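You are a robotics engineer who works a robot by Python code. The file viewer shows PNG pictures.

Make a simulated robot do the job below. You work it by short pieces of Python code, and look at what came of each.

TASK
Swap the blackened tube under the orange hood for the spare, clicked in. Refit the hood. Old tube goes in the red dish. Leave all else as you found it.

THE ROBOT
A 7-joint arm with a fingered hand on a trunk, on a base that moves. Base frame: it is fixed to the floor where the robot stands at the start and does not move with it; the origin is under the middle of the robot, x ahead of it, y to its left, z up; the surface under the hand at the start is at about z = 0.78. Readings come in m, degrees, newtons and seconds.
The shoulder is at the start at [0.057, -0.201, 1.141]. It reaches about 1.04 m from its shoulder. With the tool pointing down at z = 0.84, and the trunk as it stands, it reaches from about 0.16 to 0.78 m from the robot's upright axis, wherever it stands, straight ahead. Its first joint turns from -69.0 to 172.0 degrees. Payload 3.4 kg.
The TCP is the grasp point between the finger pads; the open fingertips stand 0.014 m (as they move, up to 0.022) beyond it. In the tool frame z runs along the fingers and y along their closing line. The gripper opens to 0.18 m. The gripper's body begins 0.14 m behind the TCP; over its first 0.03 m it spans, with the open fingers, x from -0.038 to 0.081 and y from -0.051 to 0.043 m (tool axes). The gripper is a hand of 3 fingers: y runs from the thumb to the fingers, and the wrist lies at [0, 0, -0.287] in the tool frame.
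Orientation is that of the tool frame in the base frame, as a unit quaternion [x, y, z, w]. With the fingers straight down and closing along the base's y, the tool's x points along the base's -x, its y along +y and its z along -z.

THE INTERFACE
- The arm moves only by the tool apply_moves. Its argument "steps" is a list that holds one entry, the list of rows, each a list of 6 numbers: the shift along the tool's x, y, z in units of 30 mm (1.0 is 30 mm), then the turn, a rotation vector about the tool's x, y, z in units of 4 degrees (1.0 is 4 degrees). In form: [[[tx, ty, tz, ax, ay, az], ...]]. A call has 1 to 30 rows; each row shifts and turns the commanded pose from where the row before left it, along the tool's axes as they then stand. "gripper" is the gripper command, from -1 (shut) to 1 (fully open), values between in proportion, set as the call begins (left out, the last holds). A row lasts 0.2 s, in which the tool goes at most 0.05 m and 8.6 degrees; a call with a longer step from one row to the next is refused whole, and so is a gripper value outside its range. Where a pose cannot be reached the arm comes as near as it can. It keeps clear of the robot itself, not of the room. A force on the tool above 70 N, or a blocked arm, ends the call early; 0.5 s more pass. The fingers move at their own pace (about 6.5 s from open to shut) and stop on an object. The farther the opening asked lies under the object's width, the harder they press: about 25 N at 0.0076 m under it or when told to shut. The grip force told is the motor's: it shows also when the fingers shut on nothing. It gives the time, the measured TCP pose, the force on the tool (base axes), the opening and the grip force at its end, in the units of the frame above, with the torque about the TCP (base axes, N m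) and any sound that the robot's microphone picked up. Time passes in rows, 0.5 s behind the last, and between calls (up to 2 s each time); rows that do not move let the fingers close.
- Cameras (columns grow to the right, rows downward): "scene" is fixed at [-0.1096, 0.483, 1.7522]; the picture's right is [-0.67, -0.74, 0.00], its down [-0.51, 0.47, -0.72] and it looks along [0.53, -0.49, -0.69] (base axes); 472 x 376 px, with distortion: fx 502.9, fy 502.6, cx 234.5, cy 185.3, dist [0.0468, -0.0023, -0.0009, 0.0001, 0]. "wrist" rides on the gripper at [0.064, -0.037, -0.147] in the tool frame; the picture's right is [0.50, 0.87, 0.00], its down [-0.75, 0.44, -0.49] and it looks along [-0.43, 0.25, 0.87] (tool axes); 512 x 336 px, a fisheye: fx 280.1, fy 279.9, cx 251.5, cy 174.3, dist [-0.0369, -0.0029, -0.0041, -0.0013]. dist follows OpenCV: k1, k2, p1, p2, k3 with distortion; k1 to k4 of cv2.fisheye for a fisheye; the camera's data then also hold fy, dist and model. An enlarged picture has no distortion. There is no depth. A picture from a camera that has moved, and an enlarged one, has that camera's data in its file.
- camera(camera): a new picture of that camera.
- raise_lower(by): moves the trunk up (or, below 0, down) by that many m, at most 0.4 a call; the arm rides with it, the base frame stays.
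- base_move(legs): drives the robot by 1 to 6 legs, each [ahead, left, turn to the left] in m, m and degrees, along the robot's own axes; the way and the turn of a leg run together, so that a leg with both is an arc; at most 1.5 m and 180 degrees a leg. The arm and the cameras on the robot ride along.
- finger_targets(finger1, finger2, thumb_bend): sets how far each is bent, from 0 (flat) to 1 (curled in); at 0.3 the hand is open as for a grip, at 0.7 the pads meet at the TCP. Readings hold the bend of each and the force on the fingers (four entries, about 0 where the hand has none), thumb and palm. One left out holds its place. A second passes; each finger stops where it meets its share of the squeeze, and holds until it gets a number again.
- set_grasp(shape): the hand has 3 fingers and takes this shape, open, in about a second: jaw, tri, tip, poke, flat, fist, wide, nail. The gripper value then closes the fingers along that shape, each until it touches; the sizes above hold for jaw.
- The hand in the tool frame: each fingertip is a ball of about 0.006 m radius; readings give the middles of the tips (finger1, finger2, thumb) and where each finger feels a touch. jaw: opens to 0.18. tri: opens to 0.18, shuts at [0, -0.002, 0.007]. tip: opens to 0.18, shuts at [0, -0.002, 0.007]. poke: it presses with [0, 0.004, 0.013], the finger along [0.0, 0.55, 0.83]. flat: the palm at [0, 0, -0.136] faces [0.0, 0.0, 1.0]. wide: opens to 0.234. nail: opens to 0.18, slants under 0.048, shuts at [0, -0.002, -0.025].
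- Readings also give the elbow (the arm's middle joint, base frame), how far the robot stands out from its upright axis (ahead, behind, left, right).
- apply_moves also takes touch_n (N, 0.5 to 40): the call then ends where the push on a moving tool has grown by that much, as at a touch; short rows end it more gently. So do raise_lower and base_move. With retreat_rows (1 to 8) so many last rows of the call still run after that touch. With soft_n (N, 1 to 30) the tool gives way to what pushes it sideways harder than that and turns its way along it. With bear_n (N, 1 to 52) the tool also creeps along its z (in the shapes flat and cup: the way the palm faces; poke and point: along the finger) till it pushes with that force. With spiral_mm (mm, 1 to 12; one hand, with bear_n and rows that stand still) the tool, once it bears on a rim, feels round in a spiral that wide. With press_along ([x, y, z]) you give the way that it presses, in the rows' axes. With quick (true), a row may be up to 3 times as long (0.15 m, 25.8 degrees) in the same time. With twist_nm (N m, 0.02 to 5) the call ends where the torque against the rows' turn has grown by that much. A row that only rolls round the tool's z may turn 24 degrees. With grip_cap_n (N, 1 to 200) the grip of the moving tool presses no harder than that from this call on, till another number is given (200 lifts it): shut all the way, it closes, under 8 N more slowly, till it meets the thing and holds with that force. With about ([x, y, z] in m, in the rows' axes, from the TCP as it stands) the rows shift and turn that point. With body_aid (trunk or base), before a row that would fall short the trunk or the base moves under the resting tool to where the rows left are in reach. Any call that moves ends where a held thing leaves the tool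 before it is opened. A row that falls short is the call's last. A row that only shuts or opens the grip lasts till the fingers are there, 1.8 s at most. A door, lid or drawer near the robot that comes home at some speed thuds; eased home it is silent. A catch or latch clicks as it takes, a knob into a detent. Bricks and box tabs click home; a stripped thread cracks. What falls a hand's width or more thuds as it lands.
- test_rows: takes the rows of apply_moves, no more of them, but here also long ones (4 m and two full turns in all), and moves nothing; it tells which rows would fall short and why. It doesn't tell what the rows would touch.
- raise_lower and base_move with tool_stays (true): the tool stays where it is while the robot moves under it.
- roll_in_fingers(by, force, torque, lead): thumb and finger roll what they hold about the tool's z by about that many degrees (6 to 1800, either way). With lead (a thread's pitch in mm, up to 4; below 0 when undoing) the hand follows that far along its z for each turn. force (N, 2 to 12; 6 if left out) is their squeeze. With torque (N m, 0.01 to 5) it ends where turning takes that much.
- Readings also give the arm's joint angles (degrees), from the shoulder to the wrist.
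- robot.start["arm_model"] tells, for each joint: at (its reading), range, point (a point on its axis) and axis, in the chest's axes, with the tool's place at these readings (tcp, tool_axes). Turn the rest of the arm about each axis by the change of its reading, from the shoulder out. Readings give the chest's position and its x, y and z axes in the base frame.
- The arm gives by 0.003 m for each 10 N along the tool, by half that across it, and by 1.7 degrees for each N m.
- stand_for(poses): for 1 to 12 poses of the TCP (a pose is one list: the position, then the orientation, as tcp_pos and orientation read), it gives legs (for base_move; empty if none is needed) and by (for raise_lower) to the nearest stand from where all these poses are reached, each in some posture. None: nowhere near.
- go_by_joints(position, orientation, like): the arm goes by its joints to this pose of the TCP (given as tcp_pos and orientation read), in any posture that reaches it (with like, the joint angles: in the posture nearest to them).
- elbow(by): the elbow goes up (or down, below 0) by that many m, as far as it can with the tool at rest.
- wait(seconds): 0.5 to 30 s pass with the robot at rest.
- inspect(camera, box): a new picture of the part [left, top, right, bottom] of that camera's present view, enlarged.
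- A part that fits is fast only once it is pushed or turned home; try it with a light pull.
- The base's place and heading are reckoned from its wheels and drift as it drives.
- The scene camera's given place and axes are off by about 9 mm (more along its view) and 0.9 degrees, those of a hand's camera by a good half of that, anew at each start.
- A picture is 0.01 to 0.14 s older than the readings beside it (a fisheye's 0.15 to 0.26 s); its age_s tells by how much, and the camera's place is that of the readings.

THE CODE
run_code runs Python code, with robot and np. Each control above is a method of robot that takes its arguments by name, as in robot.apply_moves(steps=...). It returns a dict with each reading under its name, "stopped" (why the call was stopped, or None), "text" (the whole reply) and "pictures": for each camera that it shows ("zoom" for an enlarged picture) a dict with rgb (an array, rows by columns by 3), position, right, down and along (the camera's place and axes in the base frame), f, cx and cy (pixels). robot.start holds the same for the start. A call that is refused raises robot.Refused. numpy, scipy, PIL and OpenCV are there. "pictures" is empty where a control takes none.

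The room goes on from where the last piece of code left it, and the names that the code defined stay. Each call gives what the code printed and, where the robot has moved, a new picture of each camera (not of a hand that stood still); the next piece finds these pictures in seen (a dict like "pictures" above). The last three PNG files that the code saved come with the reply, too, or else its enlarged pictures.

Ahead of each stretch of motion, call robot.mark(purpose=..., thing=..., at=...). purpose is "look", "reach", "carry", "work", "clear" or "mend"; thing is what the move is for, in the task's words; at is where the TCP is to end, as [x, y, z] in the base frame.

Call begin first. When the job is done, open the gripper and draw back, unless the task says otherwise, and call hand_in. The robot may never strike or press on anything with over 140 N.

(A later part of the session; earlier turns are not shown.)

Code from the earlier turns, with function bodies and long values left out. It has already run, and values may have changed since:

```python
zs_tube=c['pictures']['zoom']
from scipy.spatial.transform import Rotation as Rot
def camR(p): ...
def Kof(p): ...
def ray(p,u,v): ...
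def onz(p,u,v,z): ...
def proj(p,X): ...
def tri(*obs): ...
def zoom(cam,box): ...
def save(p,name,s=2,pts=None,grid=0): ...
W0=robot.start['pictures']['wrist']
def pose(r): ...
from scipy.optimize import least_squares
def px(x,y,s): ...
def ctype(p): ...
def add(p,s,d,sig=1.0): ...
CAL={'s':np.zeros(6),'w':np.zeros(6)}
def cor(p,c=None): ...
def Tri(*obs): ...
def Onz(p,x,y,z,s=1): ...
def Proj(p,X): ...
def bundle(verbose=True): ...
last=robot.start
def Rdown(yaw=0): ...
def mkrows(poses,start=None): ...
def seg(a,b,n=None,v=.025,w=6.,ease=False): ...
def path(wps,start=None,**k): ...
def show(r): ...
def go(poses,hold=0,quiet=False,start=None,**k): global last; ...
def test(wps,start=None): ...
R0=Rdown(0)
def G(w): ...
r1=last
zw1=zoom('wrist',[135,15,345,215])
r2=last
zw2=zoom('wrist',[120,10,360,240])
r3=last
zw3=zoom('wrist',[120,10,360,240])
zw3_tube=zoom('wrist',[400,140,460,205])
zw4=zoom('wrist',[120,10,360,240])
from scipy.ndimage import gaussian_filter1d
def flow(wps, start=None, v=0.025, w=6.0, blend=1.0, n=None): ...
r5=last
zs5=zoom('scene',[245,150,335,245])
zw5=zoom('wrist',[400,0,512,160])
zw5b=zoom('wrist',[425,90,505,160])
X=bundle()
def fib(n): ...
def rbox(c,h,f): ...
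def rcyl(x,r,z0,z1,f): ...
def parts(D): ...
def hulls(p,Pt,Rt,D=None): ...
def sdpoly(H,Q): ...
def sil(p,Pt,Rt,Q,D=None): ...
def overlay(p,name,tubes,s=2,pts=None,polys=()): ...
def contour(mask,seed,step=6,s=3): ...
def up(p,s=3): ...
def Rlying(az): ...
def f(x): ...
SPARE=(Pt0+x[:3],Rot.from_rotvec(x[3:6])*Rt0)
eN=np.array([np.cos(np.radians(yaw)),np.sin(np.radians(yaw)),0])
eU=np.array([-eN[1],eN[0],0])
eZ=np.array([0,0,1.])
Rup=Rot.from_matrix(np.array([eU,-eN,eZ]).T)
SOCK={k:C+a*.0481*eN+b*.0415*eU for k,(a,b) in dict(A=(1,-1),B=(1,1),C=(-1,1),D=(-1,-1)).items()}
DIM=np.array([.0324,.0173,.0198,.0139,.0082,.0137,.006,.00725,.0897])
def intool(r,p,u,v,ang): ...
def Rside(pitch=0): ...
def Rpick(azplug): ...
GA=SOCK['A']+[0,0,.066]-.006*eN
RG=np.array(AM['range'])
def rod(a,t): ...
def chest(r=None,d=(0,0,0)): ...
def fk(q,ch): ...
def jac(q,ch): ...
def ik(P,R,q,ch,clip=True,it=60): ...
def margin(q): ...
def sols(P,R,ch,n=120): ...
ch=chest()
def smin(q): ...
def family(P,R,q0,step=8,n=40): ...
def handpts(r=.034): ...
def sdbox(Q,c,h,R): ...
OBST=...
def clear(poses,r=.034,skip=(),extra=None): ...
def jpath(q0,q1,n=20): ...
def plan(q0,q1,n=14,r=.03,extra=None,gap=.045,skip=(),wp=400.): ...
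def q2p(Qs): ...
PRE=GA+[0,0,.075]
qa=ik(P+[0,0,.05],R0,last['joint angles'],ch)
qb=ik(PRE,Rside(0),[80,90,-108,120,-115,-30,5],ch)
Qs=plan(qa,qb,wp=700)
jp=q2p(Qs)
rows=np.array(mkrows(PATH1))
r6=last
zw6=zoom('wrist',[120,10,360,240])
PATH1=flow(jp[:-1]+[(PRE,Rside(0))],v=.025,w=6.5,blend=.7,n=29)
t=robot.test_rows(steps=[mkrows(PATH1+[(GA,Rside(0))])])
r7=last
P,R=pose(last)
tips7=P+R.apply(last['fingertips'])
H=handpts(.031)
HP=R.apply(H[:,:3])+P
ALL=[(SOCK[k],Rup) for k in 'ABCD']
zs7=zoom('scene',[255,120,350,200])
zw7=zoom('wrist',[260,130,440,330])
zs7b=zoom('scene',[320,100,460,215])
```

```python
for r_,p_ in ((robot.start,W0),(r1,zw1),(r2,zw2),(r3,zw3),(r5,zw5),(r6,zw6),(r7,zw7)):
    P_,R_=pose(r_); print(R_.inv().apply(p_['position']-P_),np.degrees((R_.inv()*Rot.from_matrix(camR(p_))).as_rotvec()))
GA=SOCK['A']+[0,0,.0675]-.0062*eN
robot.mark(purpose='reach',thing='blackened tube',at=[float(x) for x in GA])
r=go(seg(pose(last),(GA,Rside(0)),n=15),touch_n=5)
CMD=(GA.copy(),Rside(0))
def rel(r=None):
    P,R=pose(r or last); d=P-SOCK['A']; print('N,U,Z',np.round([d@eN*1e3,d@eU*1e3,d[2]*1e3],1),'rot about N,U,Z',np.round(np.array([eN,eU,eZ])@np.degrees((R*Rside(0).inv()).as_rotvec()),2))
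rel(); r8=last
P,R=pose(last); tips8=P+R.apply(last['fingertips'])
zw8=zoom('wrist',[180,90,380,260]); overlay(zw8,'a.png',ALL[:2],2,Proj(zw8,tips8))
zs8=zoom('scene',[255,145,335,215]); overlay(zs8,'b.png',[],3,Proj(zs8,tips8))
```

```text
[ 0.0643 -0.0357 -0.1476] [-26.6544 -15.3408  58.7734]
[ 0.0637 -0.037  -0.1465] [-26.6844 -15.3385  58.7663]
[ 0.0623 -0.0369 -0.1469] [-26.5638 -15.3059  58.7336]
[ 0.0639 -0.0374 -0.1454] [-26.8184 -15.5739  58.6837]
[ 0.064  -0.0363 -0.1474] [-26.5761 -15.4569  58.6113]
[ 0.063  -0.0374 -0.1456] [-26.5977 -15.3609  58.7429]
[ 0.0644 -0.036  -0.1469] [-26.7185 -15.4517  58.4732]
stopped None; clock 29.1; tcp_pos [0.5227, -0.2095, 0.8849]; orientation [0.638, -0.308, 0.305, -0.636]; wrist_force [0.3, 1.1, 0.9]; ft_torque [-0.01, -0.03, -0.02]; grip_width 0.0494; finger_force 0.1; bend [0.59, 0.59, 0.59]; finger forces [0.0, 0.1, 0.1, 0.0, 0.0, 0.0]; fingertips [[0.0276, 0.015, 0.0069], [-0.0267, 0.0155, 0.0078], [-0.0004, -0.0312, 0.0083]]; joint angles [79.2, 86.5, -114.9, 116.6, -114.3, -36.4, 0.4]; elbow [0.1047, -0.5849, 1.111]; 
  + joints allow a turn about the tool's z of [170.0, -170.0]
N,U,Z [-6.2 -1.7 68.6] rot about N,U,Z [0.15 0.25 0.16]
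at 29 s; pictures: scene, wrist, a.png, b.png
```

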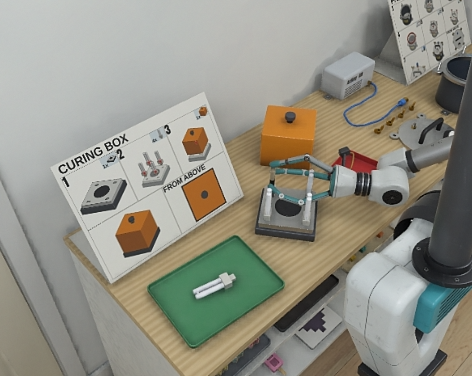

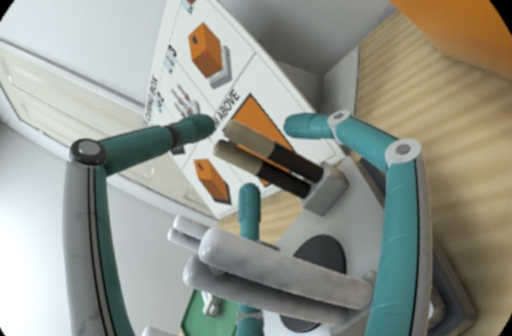

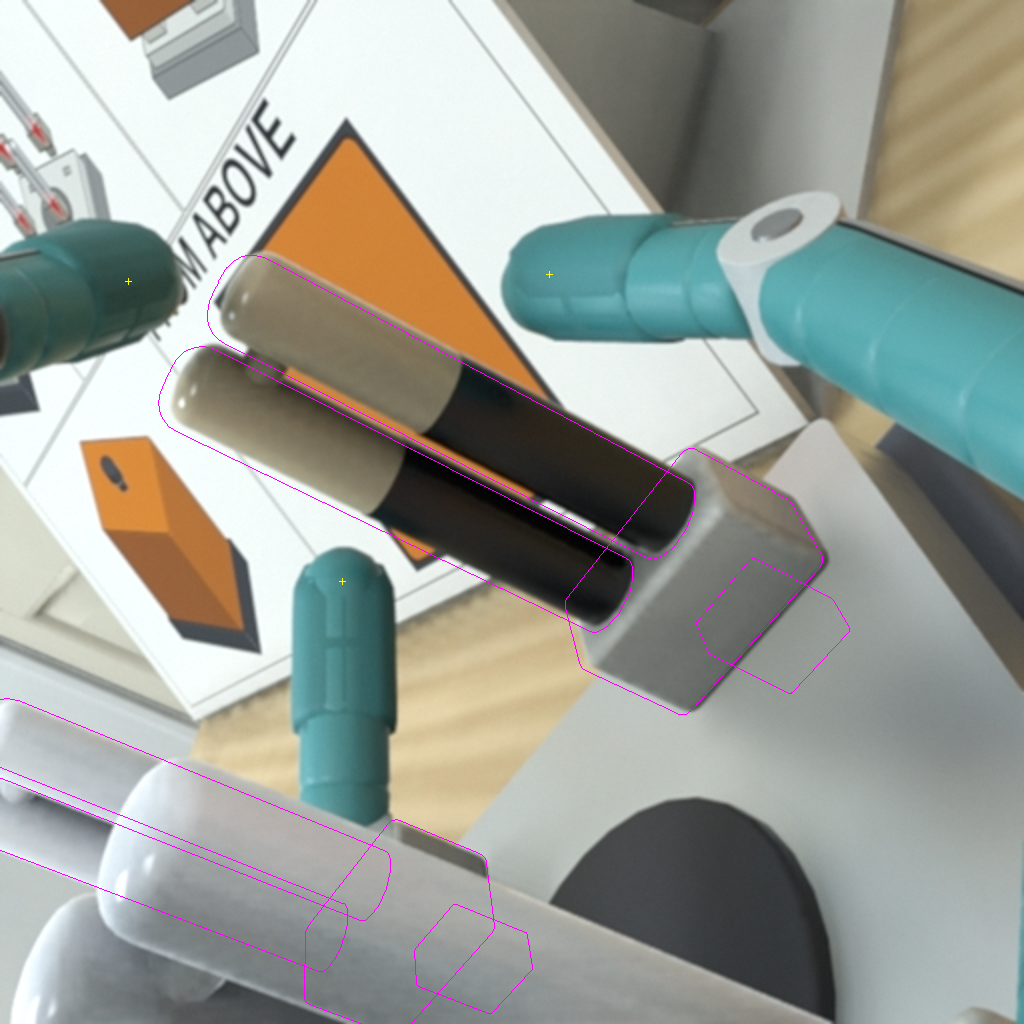

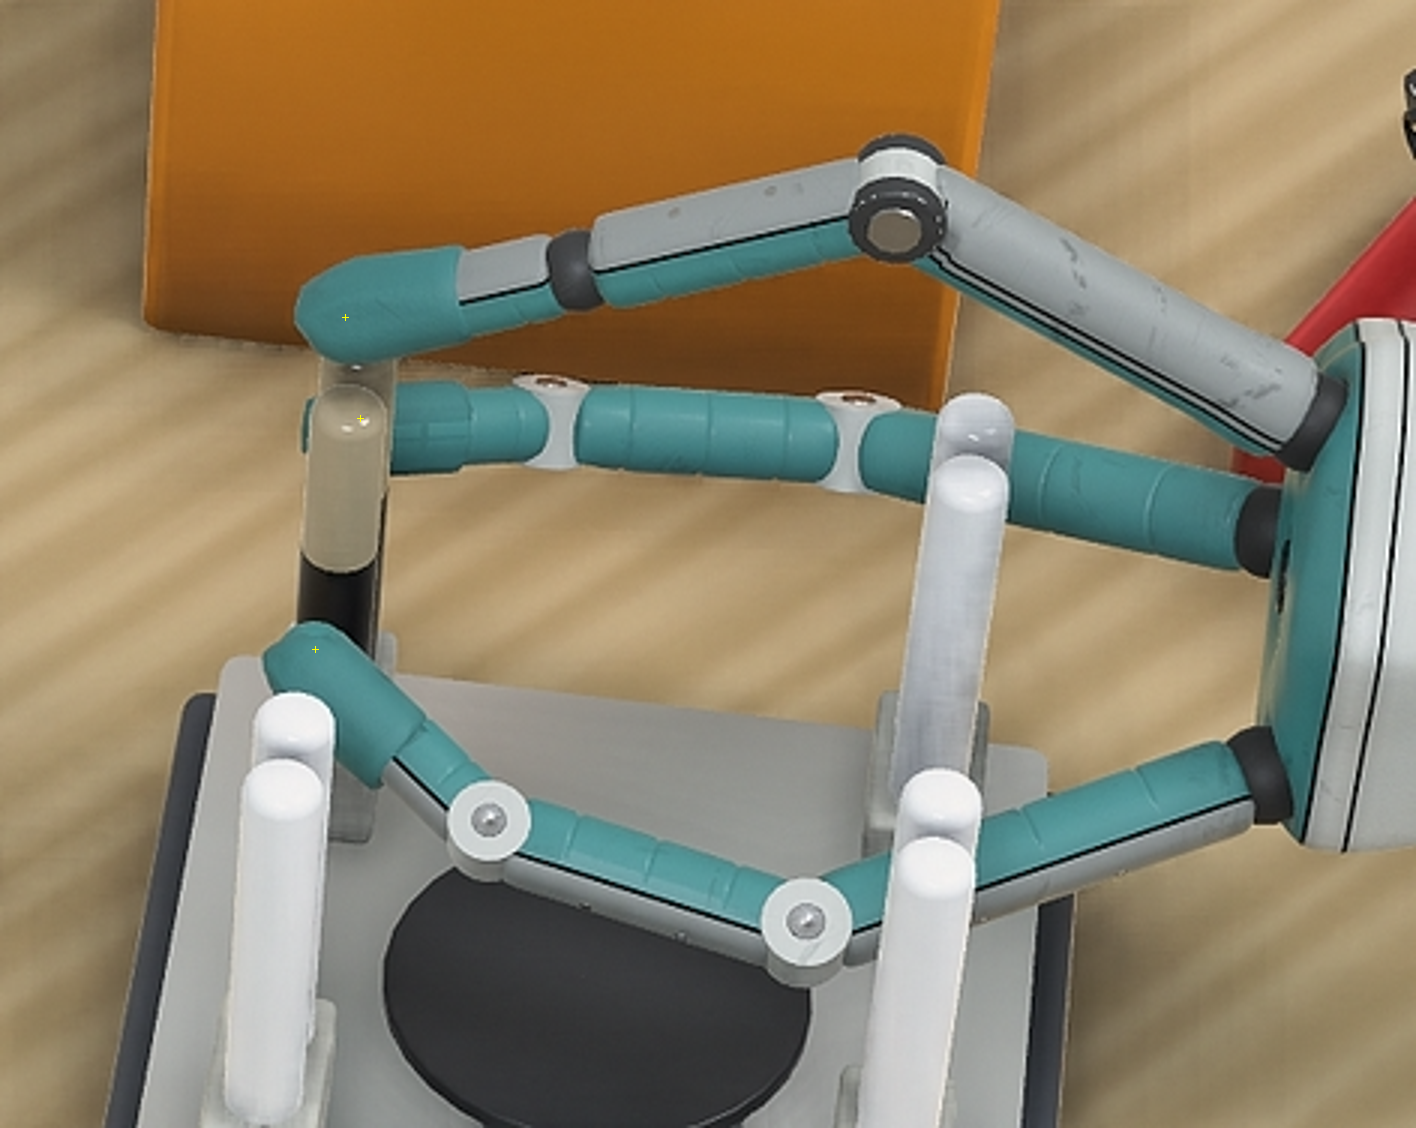

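```python
PAIRS=[(robot.start,W0),(r1,zw1),(r2,zw2),(r3,zw3),(r5,zw5),(r6,zw6),(r7,zw7),(r8,zw8)]
CAMOFF=np.mean([pose(a)[1].inv().apply(b['position']-pose(a)[0]) for a,b in PAIRS],0)
CAMROT=Rot.concatenate([pose(a)[1].inv()*Rot.from_matrix(camR(b)) for a,b in PAIRS]).mean()
print(CAMOFF,CAMROT.as_matrix().T)
def tpose(p=None):
    p=p or robot.camera(camera='wrist')['pictures']['wrist']
    R=Rot.from_matrix(camR(p))*CAMROT.inv(); return p['position']-R.apply(CAMOFF),R
def rel(p=None):
    P,R=tpose(p); d=P-SOCK['A']; print('N,U,Z',np.round([d@eN*1e3,d@eU*1e3,d[2]*1e3],1),'rot about N,U,Z',np.round(np.array([eN,eU,eZ])@np.degrees((R*Rside(0).inv()).as_rotvec()),2))
rel();rel(zw8);rel(zw7)
for z in (W0,zw1,zw2,zw3,zw4,zw5,zw6): print(tpose(z)[0],np.degrees((tpose(z)[1]*R0.inv()).as_rotvec()))
add(zw7,2,{'c2':(197,313),'c3':(45,111),'cc':(192,174),'c5':(516,227),'c6':(142,341)},1)
add(zw8,2,{'c4':(347,118),'c2':(416,570),'c5':(759,413)},1)
add(zw8,2,{'pA':(822,416)},2)
CAL0={k:v.copy() for k,v in CAL.items()}
X=bundle(False); print(np.degrees(CAL['w'][:3]),CAL['w'][3:],np.degrees(CAL['s'][:3]),CAL['s'][3:])
for k in ('A1','A2','pA','knob'): print(k,X[k])
zw8b=zoom('wrist',[205,105,360,225]); overlay(zw8b,'a.png',[],2)
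```

```text
[ 0.0637 -0.0365 -0.1466] [[ 0.4992  0.8665  0.    ]
 [-0.7546  0.4347 -0.4916]
 [-0.426   0.2454  0.8708]]
N,U,Z [-6.  -1.7 67.6] rot about N,U,Z [0.11 0.29 0.3 ]
N,U,Z [-6.  -1.7 67.6] rot about N,U,Z [0.11 0.29 0.3 ]
N,U,Z [ -7.6   0.4 139.2] rot about N,U,Z [-0.04  0.23  0.24]
[ 0.5124 -0.1102  1.0142] [ 0.1509 -0.0259  0.039 ]
[ 0.4614 -0.2     0.973 ] [0.1752 0.075  0.0476]
[ 0.4627 -0.2035  0.9427] [0.0835 0.1532 0.0815]
[ 0.463  -0.2022  0.9415] [-0.1775  0.152  -0.2701]
[ 0.4619 -0.2017  1.0765] [ 0.1967 -0.4389  0.1889]
[ 0.6442 -0.3898  0.9178] [-0.1106  0.2349  0.2758]
[ 0.6451 -0.3904  0.9167] [-0.0248 -0.3639 -0.2835]
[-0.8691  0.1557  0.3269] [-0.0002  0.0006 -0.0039] [-0.3722 -0.6849 -0.3951] [-0.0034 -0.0001 -0.0106]
A1 [ 0.5307 -0.2096  0.9018]
A2 [ 0.5216 -0.198   0.902 ]
pA [ 0.5587 -0.2124  0.8152]
knob [ 0.4625 -0.2019  0.9409]
at 29 s; pictures: a.png
```

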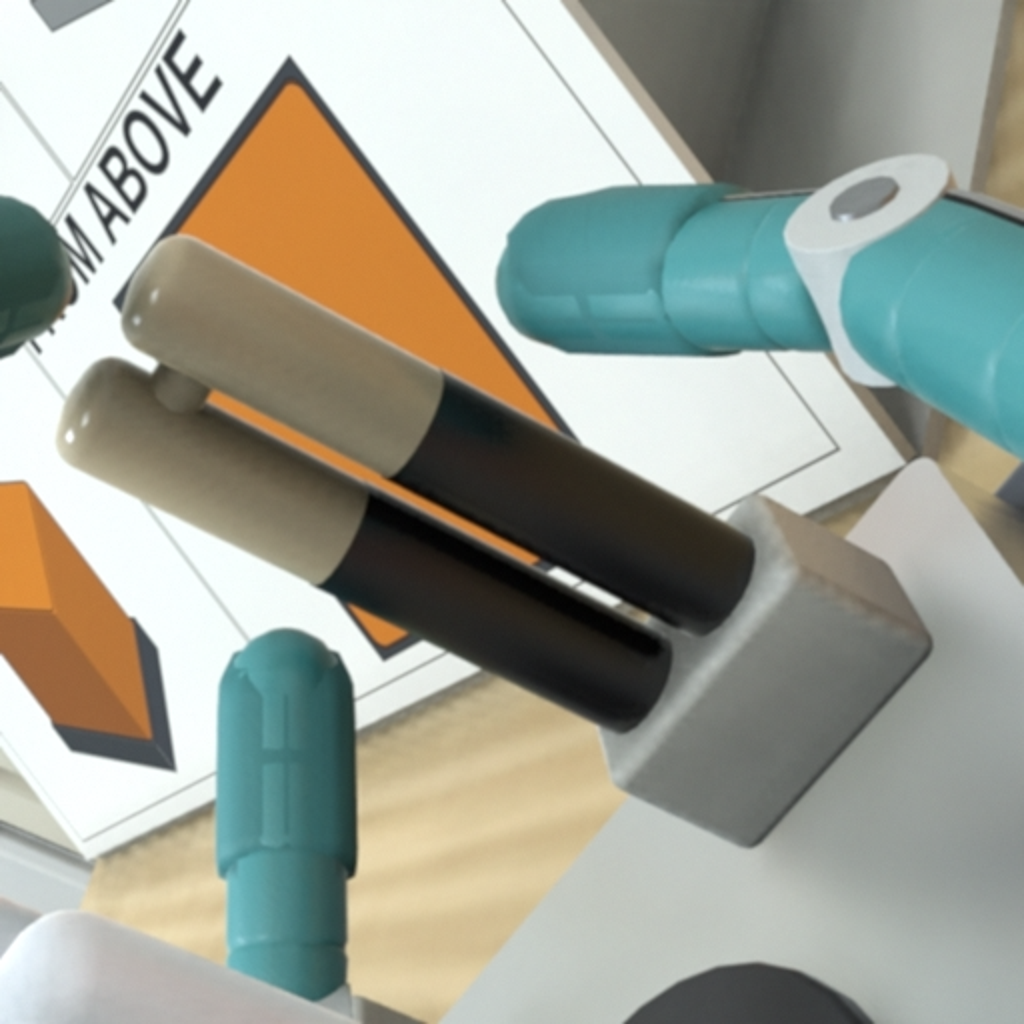

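```python
from scipy.ndimage import map_coordinates, gaussian_filter
def edgepts(p,Pt,Rt,rng_=6,step=5,thr=6,D=None,teal=True,use=(0,1,2,3),mask=None):
    Hs=hulls(p,Pt,Rt,D); I=gaussian_filter(p['rgb'].astype(float),(.6,.6,0)); out=[]
    for i,H in enumerate(Hs):
        if i not in use: continue
        Hc=np.vstack([H,H[:1]]); L=np.r_[0,np.cumsum(np.linalg.norm(np.diff(Hc,axis=0),axis=1))]
        f=lambda s:np.c_[np.interp(s%L[-1],L,Hc[:,0]),np.interp(s%L[-1],L,Hc[:,1])]
        s=np.arange(0,L[-1],step); Q=f(s); T=f(s+1.5)-f(s-1.5); T/=np.linalg.norm(T,axis=1)[:,None]; N=np.c_[T[:,1],-T[:,0]]
        ok=np.all([sdpoly(G_,Q)>3 for j,G_ in enumerate(Hs) if j!=i and j in use],0)
        for q,n in zip(Q[ok],N[ok]):
            if not(rng_+2<q[0]<I.shape[1]-rng_-2 and rng_+2<q[1]<I.shape[0]-rng_-2): continue
            if mask is not None and not mask(q): continue
            t=np.arange(-rng_,rng_+.01,.25); S=q+t[:,None]*n
            c=np.array([map_coordinates(I[...,k],[S[:,1],S[:,0]],order=1) for k in range(3)]).T
            if teal and ((c[:,0]<.72*c[:,1])&(c[:,2]>.88*c[:,1])&(c[:,1]>35)).any(): continue
            g=gaussian_filter1d(np.linalg.norm(np.gradient(c,.25,axis=0),axis=1),2); k=g.argmax()
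            if g[k]>thr and 1<k<len(t)-2: out.append(S[k])
    return np.array(out)
def fittube(views,Pt,Rt,freeR=True,dims=False,use=(0,1,2,3),rngs=(8,4,2.5),prior=None,**k):
    D=DIM.copy()
    for rg in rngs:
        Qs=[edgepts(p,Pt,Rt,rg,D=D,use=use,mask=m,**k) for p,m in views]
        def f(x):
            P_=Pt+x[:3]*1e-3;R_=Rot.from_rotvec(x[3:6]*1e-2)*Rt;D_=D+x[6:15]*1e-3; r=[]
            for j,((p,m),Q) in enumerate(zip(views,Qs)):
                Hs=hulls(p,P_,R_,D_); r.append(np.min([sdpoly(Hs[i],Q) for i in use],0)/.3)
            return np.concatenate(r+[x[3:6]*(0 if freeR else 1e3),(D_-DIM)*1e3*(10 if dims else 1e4)])
        idx=list(range(3))+(list(range(3,6)) if freeR else [])+(list(range(6,15)) if dims else [])
        def ff(y):
            x=np.zeros(15);x[idx]=y;return f(x)
        s=least_squares(ff,np.zeros(len(idx)),loss='cauchy' if rg<5 else 'soft_l1',f_scale=1.5,max_nfev=30); x=np.zeros(15);x[idx]=s.x
        Pt=Pt+x[:3]*1e-3;Rt=Rot.from_rotvec(x[3:6]*1e-2)*Rt;D=D+x[6:15]*1e-3
    print('fit n',[len(Q) for Q in Qs],'med px',round(np.median(np.abs(s.fun[:-12]))*.3,2),'sd',np.sqrt(np.diag(np.linalg.pinv(s.jac.T@s.jac)))[:6])
    return (Pt,Rt),D,Qs
NUZ=np.array([eN,eU,eZ])
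def trel(T): print('tube N,U,Z mm',np.round(NUZ@(T[0]-SOCK['A'])*1e3,2),'rot N,U,Z',np.round(NUZ@np.degrees((T[1]*Rup.inv()).as_rotvec()),2))
DIM[8]=.089
T,D,Qs_=fittube([(zw8b,None),(zw7,lambda q:q[0]<260)],SOCK['A']-[0,0,.0005],Rup,dims=True,use=(0,2,3)); trel(T);print(D)
DIMo=DIM.copy();DIM=D
overlay(zw8b,'a.png',[T],2,Qs_[0]);overlay(zs5,'b.png',[T],3)
T2,_,_=fittube([(zw8b,None)],*T,use=(0,2,3)); trel(T2)
T2,_,_=fittube([(zw5b,None),(zw8b,None)],*T,use=(0,2,3)); trel(T2)
T3,D3,Qs_=fittube([(zs_tube,None),(zw3_tube,None)],*SPARE,dims=True,teal=False); print(T3[0],T3[1].as_matrix(),D3)
```

```text
fit n [317, 122] med px 0.38 sd [0.2024 0.3624 0.2144 0.4241 0.228  0.363 ]
tube N,U,Z mm [ 2.28 -0.13 -1.97] rot N,U,Z [-0.6   1.77 -1.01]
[0.0324 0.0177 0.0197 0.0139 0.0082 0.0137 0.0061 0.0074 0.0902]
fit n [324] med px 0.26 sd [0.0343 0.0603 0.0374 0.2084 0.1126 0.181 ]
tube N,U,Z mm [ 2.1  -0.22 -1.83] rot N,U,Z [-0.54  1.71 -0.9 ]
fit n [43, 303] med px 0.3 sd [0.0306 0.0527 0.0351 0.2023 0.1062 0.1806]
tube N,U,Z mm [ 0.45 -0.84 -0.86] rot N,U,Z [-0.99  2.88 -1.37]
fit n [138, 235] med px 0.04 sd [0.0154 0.0468 0.0319 0.0702 0.1612 0.0213]
[0.4086 0.0467 0.7907] [[-0.9683  0.0145  0.2492]
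 [ 0.2496  0.041   0.9675]
 [ 0.0039  0.9991 -0.0433]] [0.0324 0.0177 0.0199 0.0142 0.0076 0.0133 0.0061 0.0072 0.0899]
at 29 s; pictures: a.png, b.png
```

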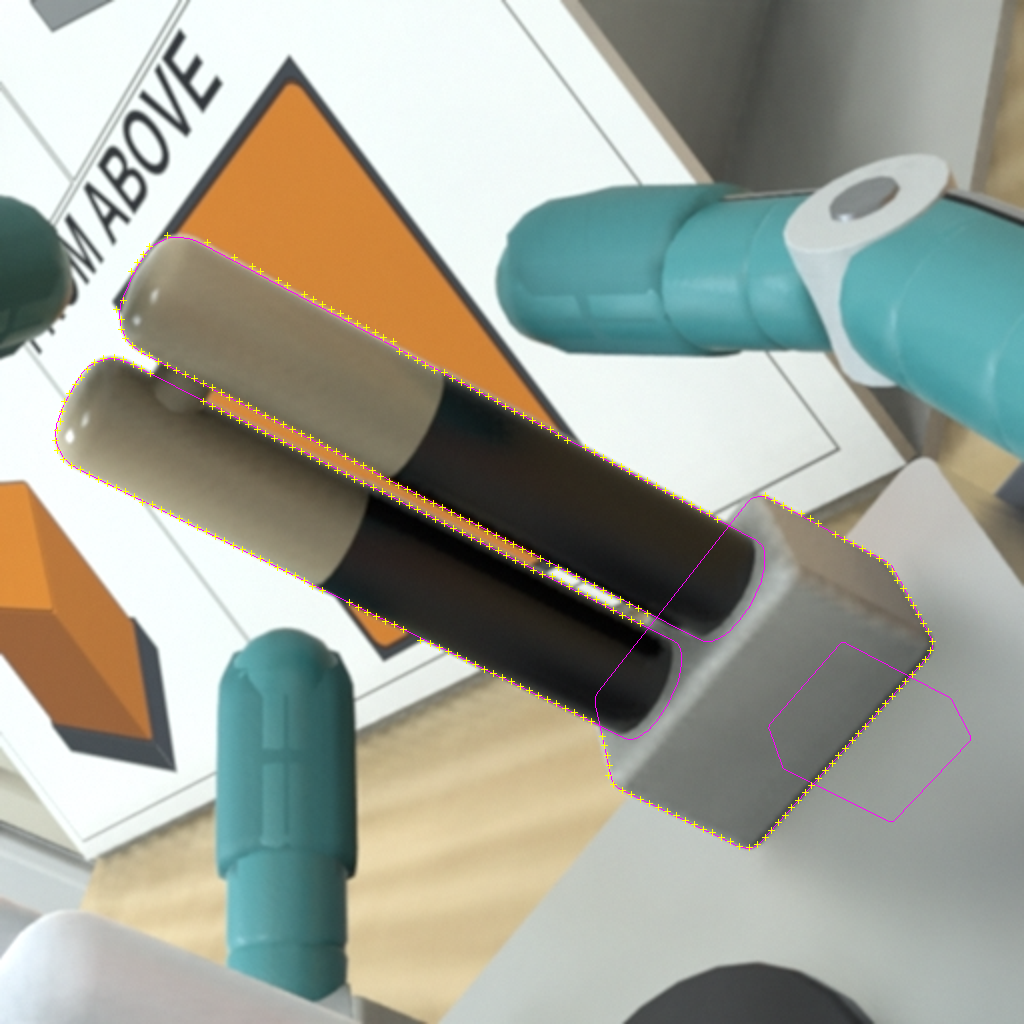

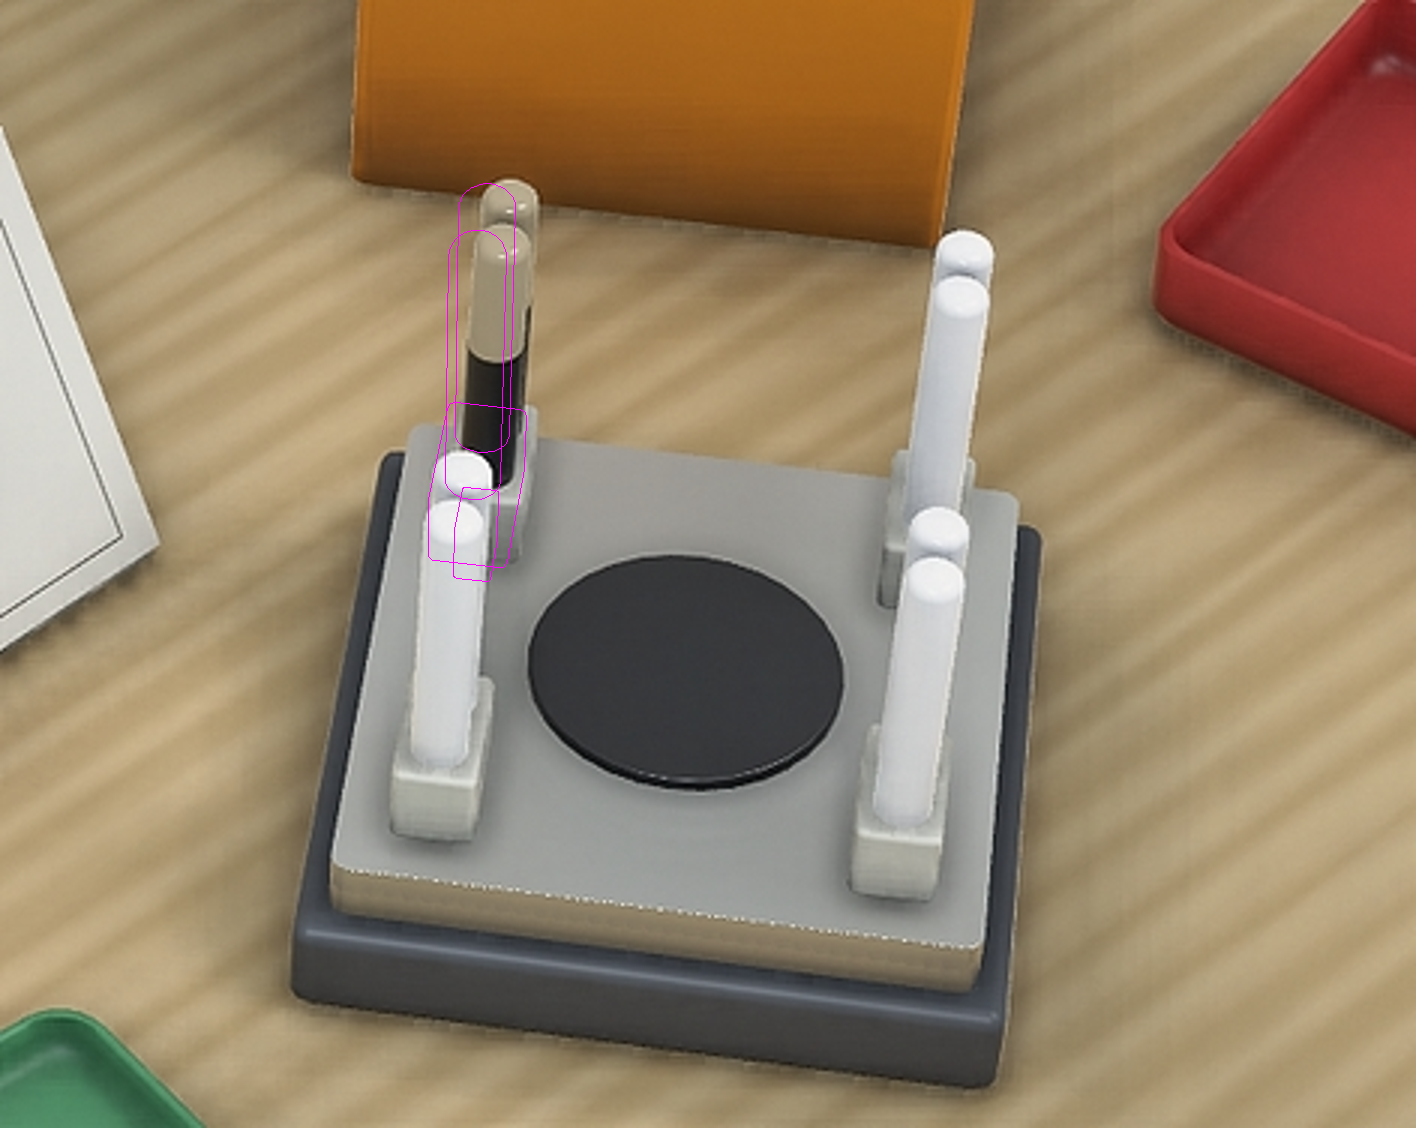

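```python
DIM=np.array([.032,.0175,.0198,.014,.008,.0135,.006,.00725,.089])
T,D,Qs_=fittube([(zw8b,None),(zw7,lambda q:q[0]<260),(zs5,lambda q:q[1]<145)],SOCK['A']-[0,0,.0005],Rup,freeR=False,dims=True,use=(0,2,3),rngs=(4,2.5),step=3); trel(T);print(D)
T4,_,_=fittube([(zs5,lambda q:q[1]<145)],SOCK['A']-[0,0,.0005],Rup,freeR=False,use=(0,2,3),rngs=(3,2),step=2); trel(T4)
DIM=D
overlay(zw8b,'a.png',[T],2);overlay(zs8,'b.png',[T],3)
```

```text
fit n [136, 59, 19] med px 0.21 sd [0.0457 0.0813 0.0628 0.0726 0.0952 0.0762]
tube N,U,Z mm [ 0.32 -0.24 -0.41] rot N,U,Z [0. 0. 0.]
[0.032  0.0175 0.0201 0.014  0.008  0.0135 0.0066 0.0073 0.0889]
fit n [27] med px 0.23 sd [3.7885 4.1339 5.0159]
tube N,U,Z mm [-1.16 18.58 17.66] rot N,U,Z [0. 0. 0.]
at 29 s; pictures: a.png, b.png
```

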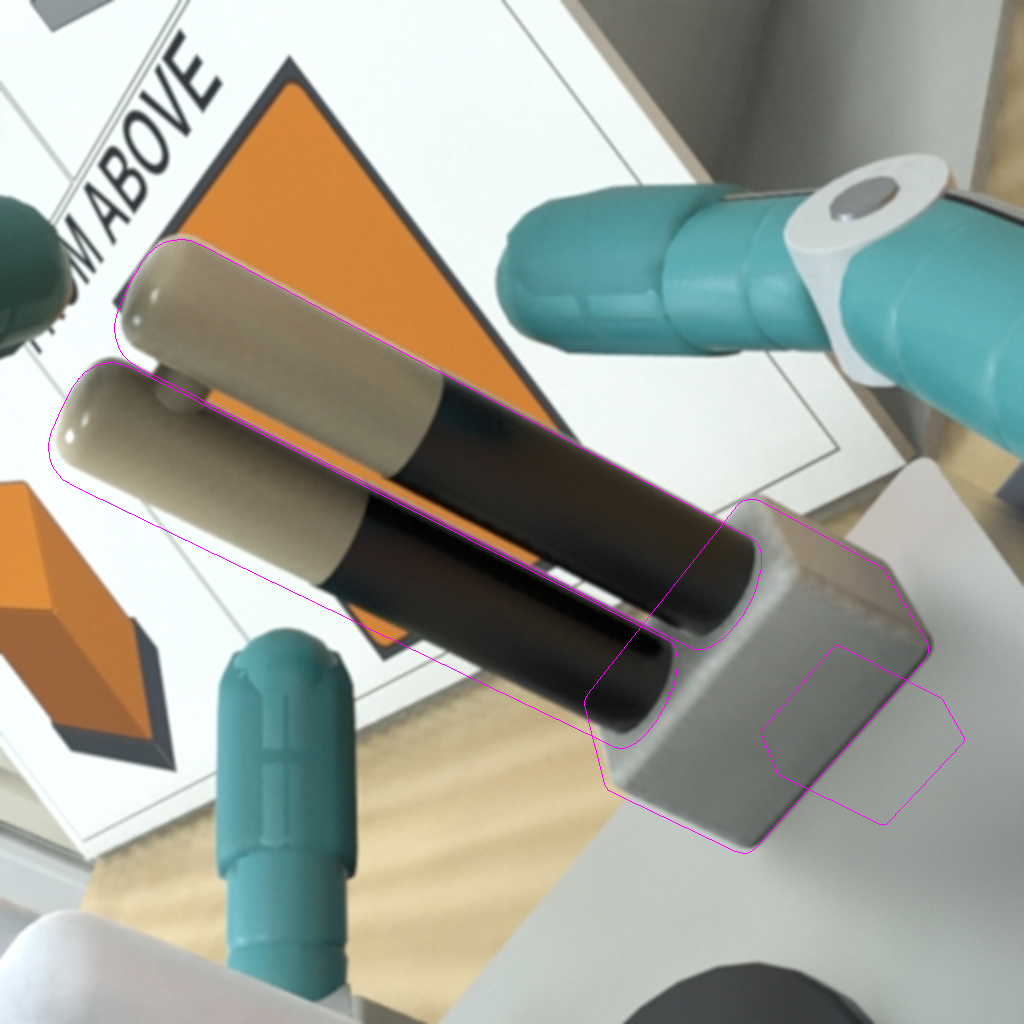

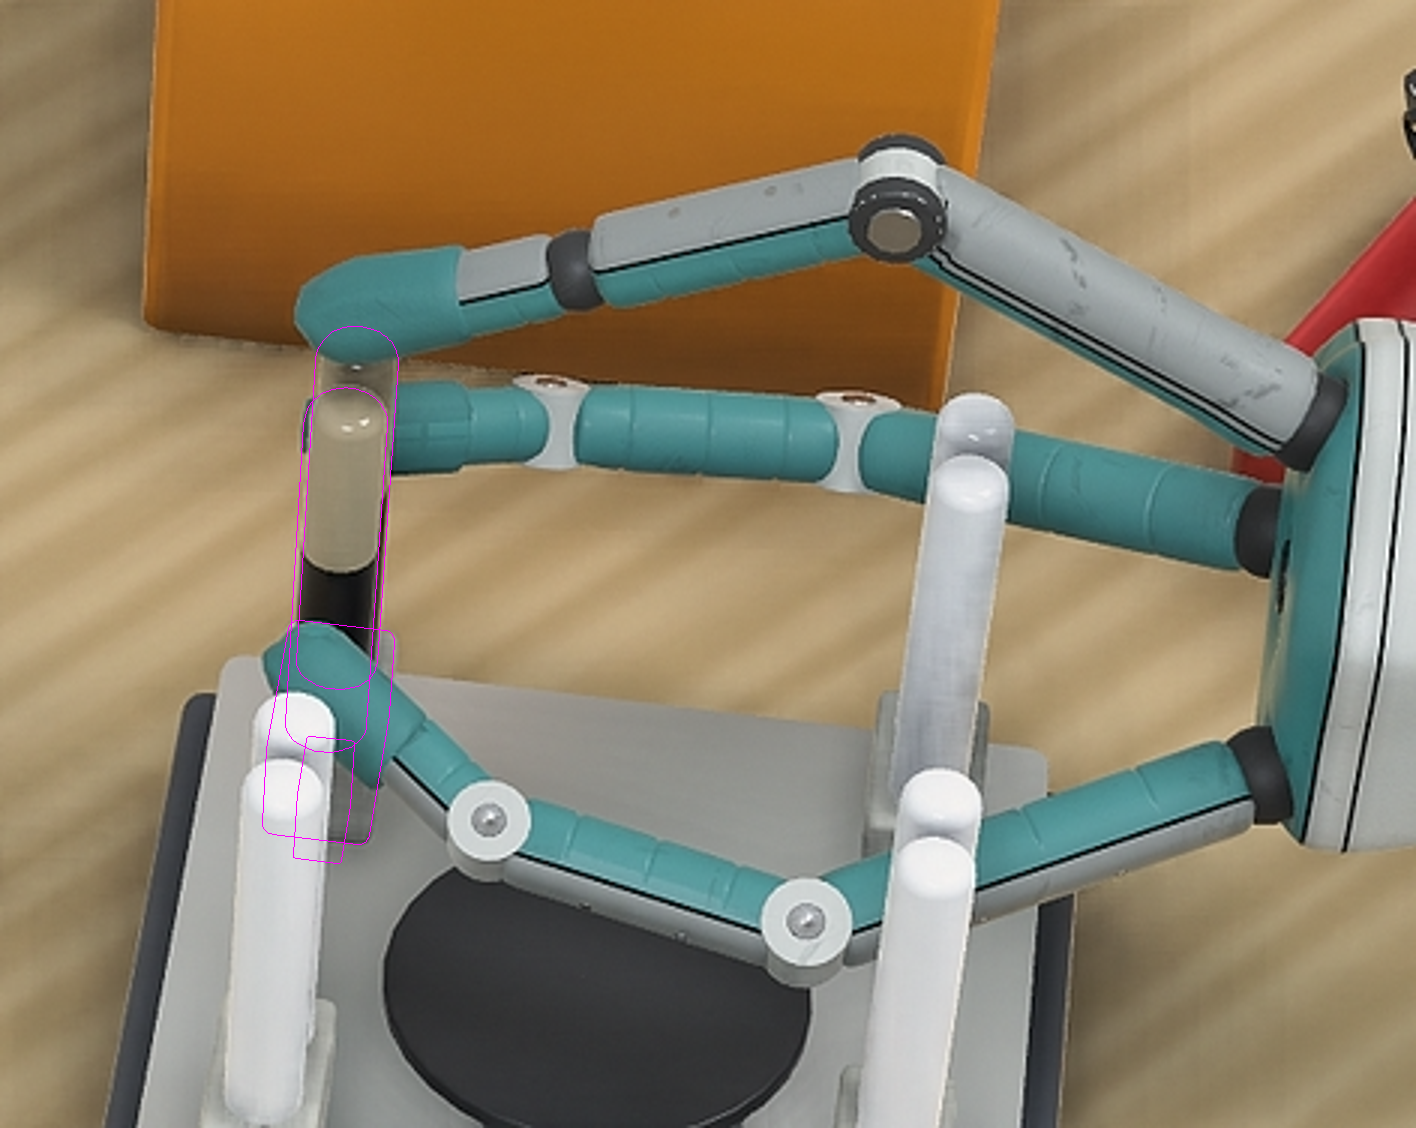

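```python
DIM=np.array([.032,.0175,.0198,.014,.008,.0135,.006,.00725,.089])
def jointfit(data,Pt,Rt,freeR=True,dims=0,use=(0,1,2,3)):
    idx=list(range(3))+(list(range(3,6)) if freeR else [])+(list(range(6,15)) if dims else [])
    def un(y):
        x=np.zeros(15);x[idx]=y; return Pt+x[:3]*1e-3,Rot.from_rotvec(x[3:6]*1e-2)*Rt,DIM+x[6:]*1e-3
    def f(y,sep=False):
        P_,R_,D_=un(y); r=[]
        for p,Q,sg in data:
            Hs=hulls(p,P_,R_,D_); r.append(np.min([sdpoly(Hs[i],Q) for i in use],0)/sg)
        if sep: return [round(float(np.median(np.abs(a)))*d[2],2) for a,d in zip(r,data)]
        return np.concatenate(r+[(D_-DIM)*1e3*dims])
    s=least_squares(f,np.zeros(len(idx)),loss='soft_l1',max_nfev=40); print('med px',f(s.x,True)); P_,R_,D_=un(s.x); return (P_,R_),D_
Ts,_,Qa=fittube([(zw8b,None)],SOCK['A']+.002*eN-[0,0,.002],Rot.from_rotvec(np.radians(np.array([-.6,1.7,-1])@NUZ))*Rup,use=(0,2,3)); trel(Ts)
_,_,Qb=fittube([(zw7,lambda q:q[0]<260)],SOCK['A'],Rup,use=(0,2,3),freeR=False,rngs=(3,2))
Qc=edgepts(zs5,SOCK['A']-[0,0,.0003],Rup,2.5,step=2,use=(0,2,3),mask=lambda q:q[1]<145)
for fr in (True,False):
    T,D=jointfit([(zw8b,Qa[0],.6),(zw7,Qb[0],.6),(zs5,Qc,.15)],SOCK['A'],Rup,freeR=fr,dims=3,use=(0,2,3)); trel(T);print(D)
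DIM=D
overlay(zw8b,'a.png',[T],2);overlay(zs5,'b.png',[T],3,Qc)
```

```text
fit n [323] med px 0.29 sd [0.0351 0.0622 0.0382 0.2271 0.1225 0.1981]
tube N,U,Z mm [ 0.24 -1.01 -0.47] rot N,U,Z [-0.24  1.08 -0.06]
fit n [121] med px 0.24 sd [0.1495 0.26   0.1561]
med px [0.35, 0.93, 0.28]
tube N,U,Z mm [ 0.4  -0.96 -0.36] rot N,U,Z [ 0.2  -0.05 -0.44]
[0.0319 0.0177 0.0198 0.014  0.008  0.0135 0.006  0.0073 0.0893]
med px [0.4, 0.91, 0.32]
tube N,U,Z mm [ 0.33 -1.13 -0.24] rot N,U,Z [0. 0. 0.]
[0.0318 0.0179 0.0197 0.014  0.008  0.0135 0.006  0.0073 0.0892]
at 29 s; pictures: a.png, b.png
```

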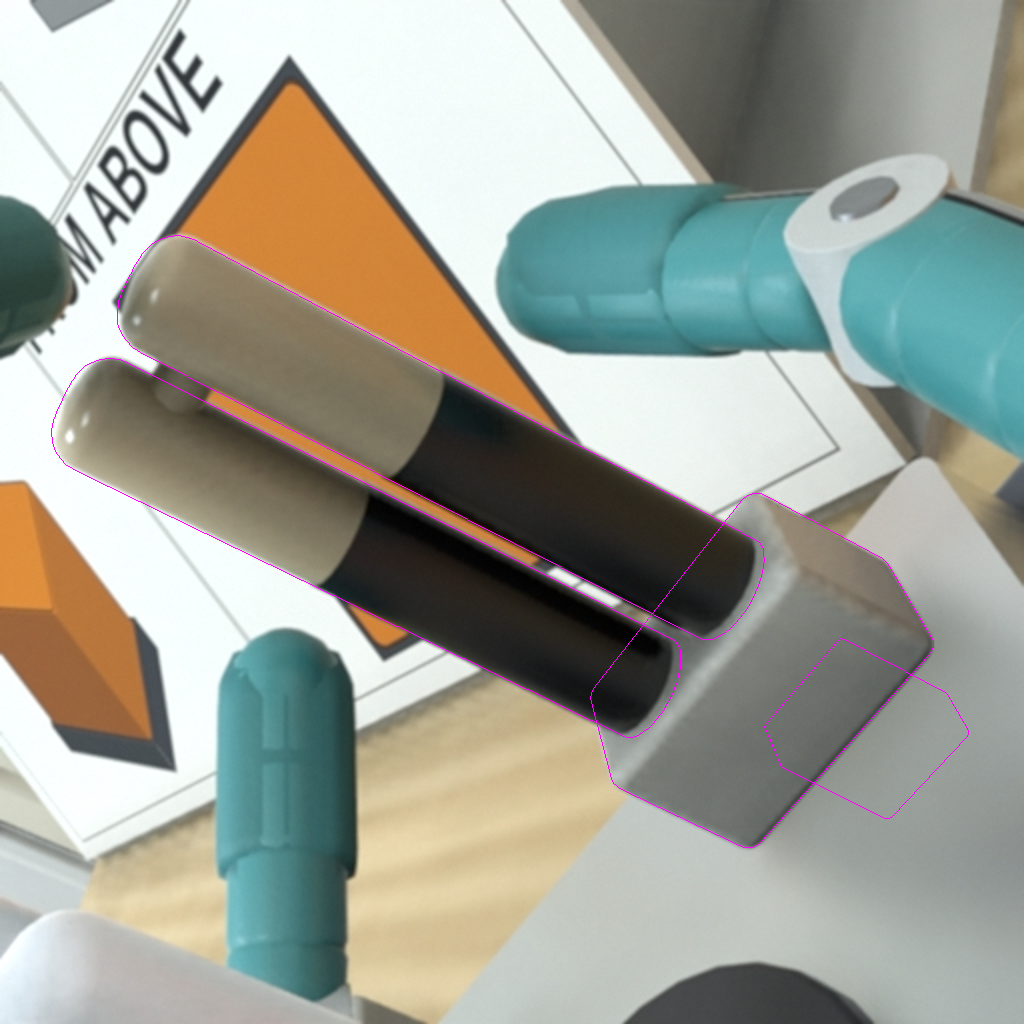

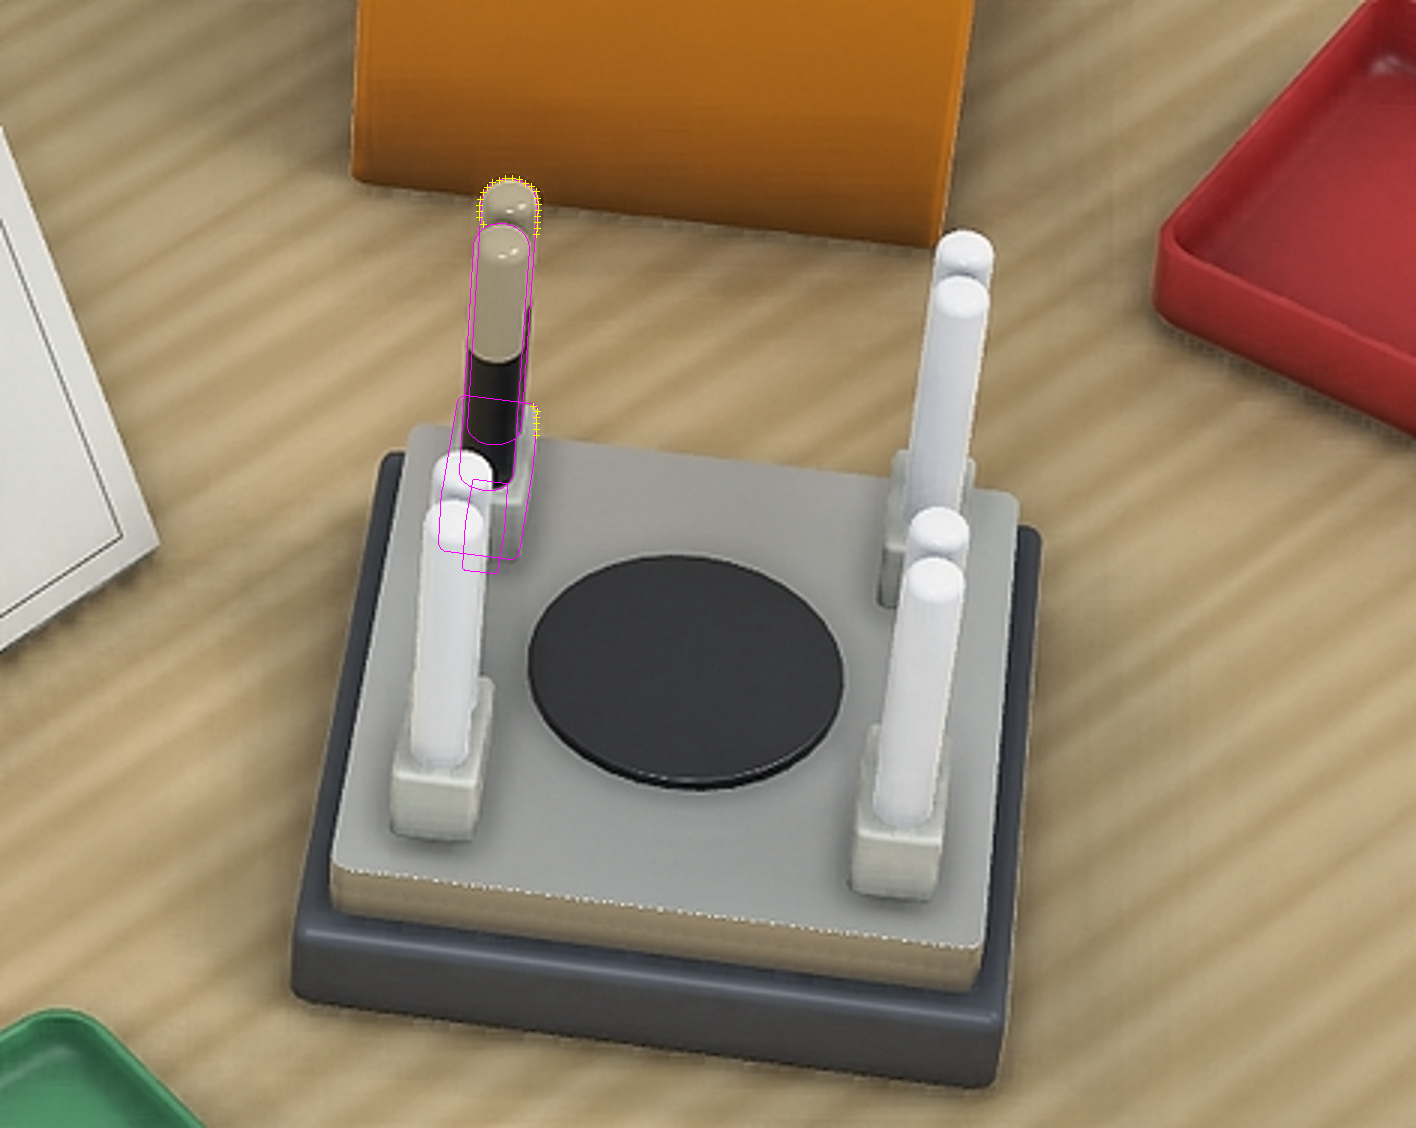

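```python
SEAT=(SOCK['A']+np.array([.3,-1.0,-.3])@NUZ*1e-3,Rup)
robot.mark(purpose='reach',thing='blackened tube',at=[float(x) for x in GA])
last=robot.finger_targets(finger1=.70,finger2=.70,thumb_bend=.62); show(last); rel()
zw9=zoom('wrist',[195,105,360,225]); overlay(zw9,'a.png',[SEAT],2)
zs9=zoom('scene',[255,145,335,215]); overlay(zs9,'b.png',[],3)
```

```text
stopped None; clock 30.2; tcp_pos [0.5229, -0.2074, 0.8856]; orientation [0.638, -0.308, 0.305, -0.636]; wrist_force [3.3, 2.1, 2.5]; ft_torque [-0.02, -0.01, 0.02]; grip_width 0.0199; finger_force 7.6; bend [0.65, 0.65, 0.61]; finger forces [5.2, 4.7, 0.1, 0.0, 5.2, 0.1]; fingertips [[0.0151, 0.0065, 0.0101], [-0.0148, 0.0062, 0.0112], [-0.0007, -0.0242, 0.0059]]; joint angles [79.2, 86.4, -114.8, 116.6, -114.1, -36.4, 0.2]; elbow [0.103, -0.5801, 1.1121]; 
  + mean force [0.91, 0.51, 0.67]
  + touch [[0.012, 0.0074, 0.0069], [-0.0116, 0.0088, 0.0081], [-0.0008, -0.0209, 0.0044]]
N,U,Z [-4.9 -1.6 69. ] rot about N,U,Z [0.16 0.25 0.33]
at 30 s; pictures: scene, wrist, a.png, b.png
```

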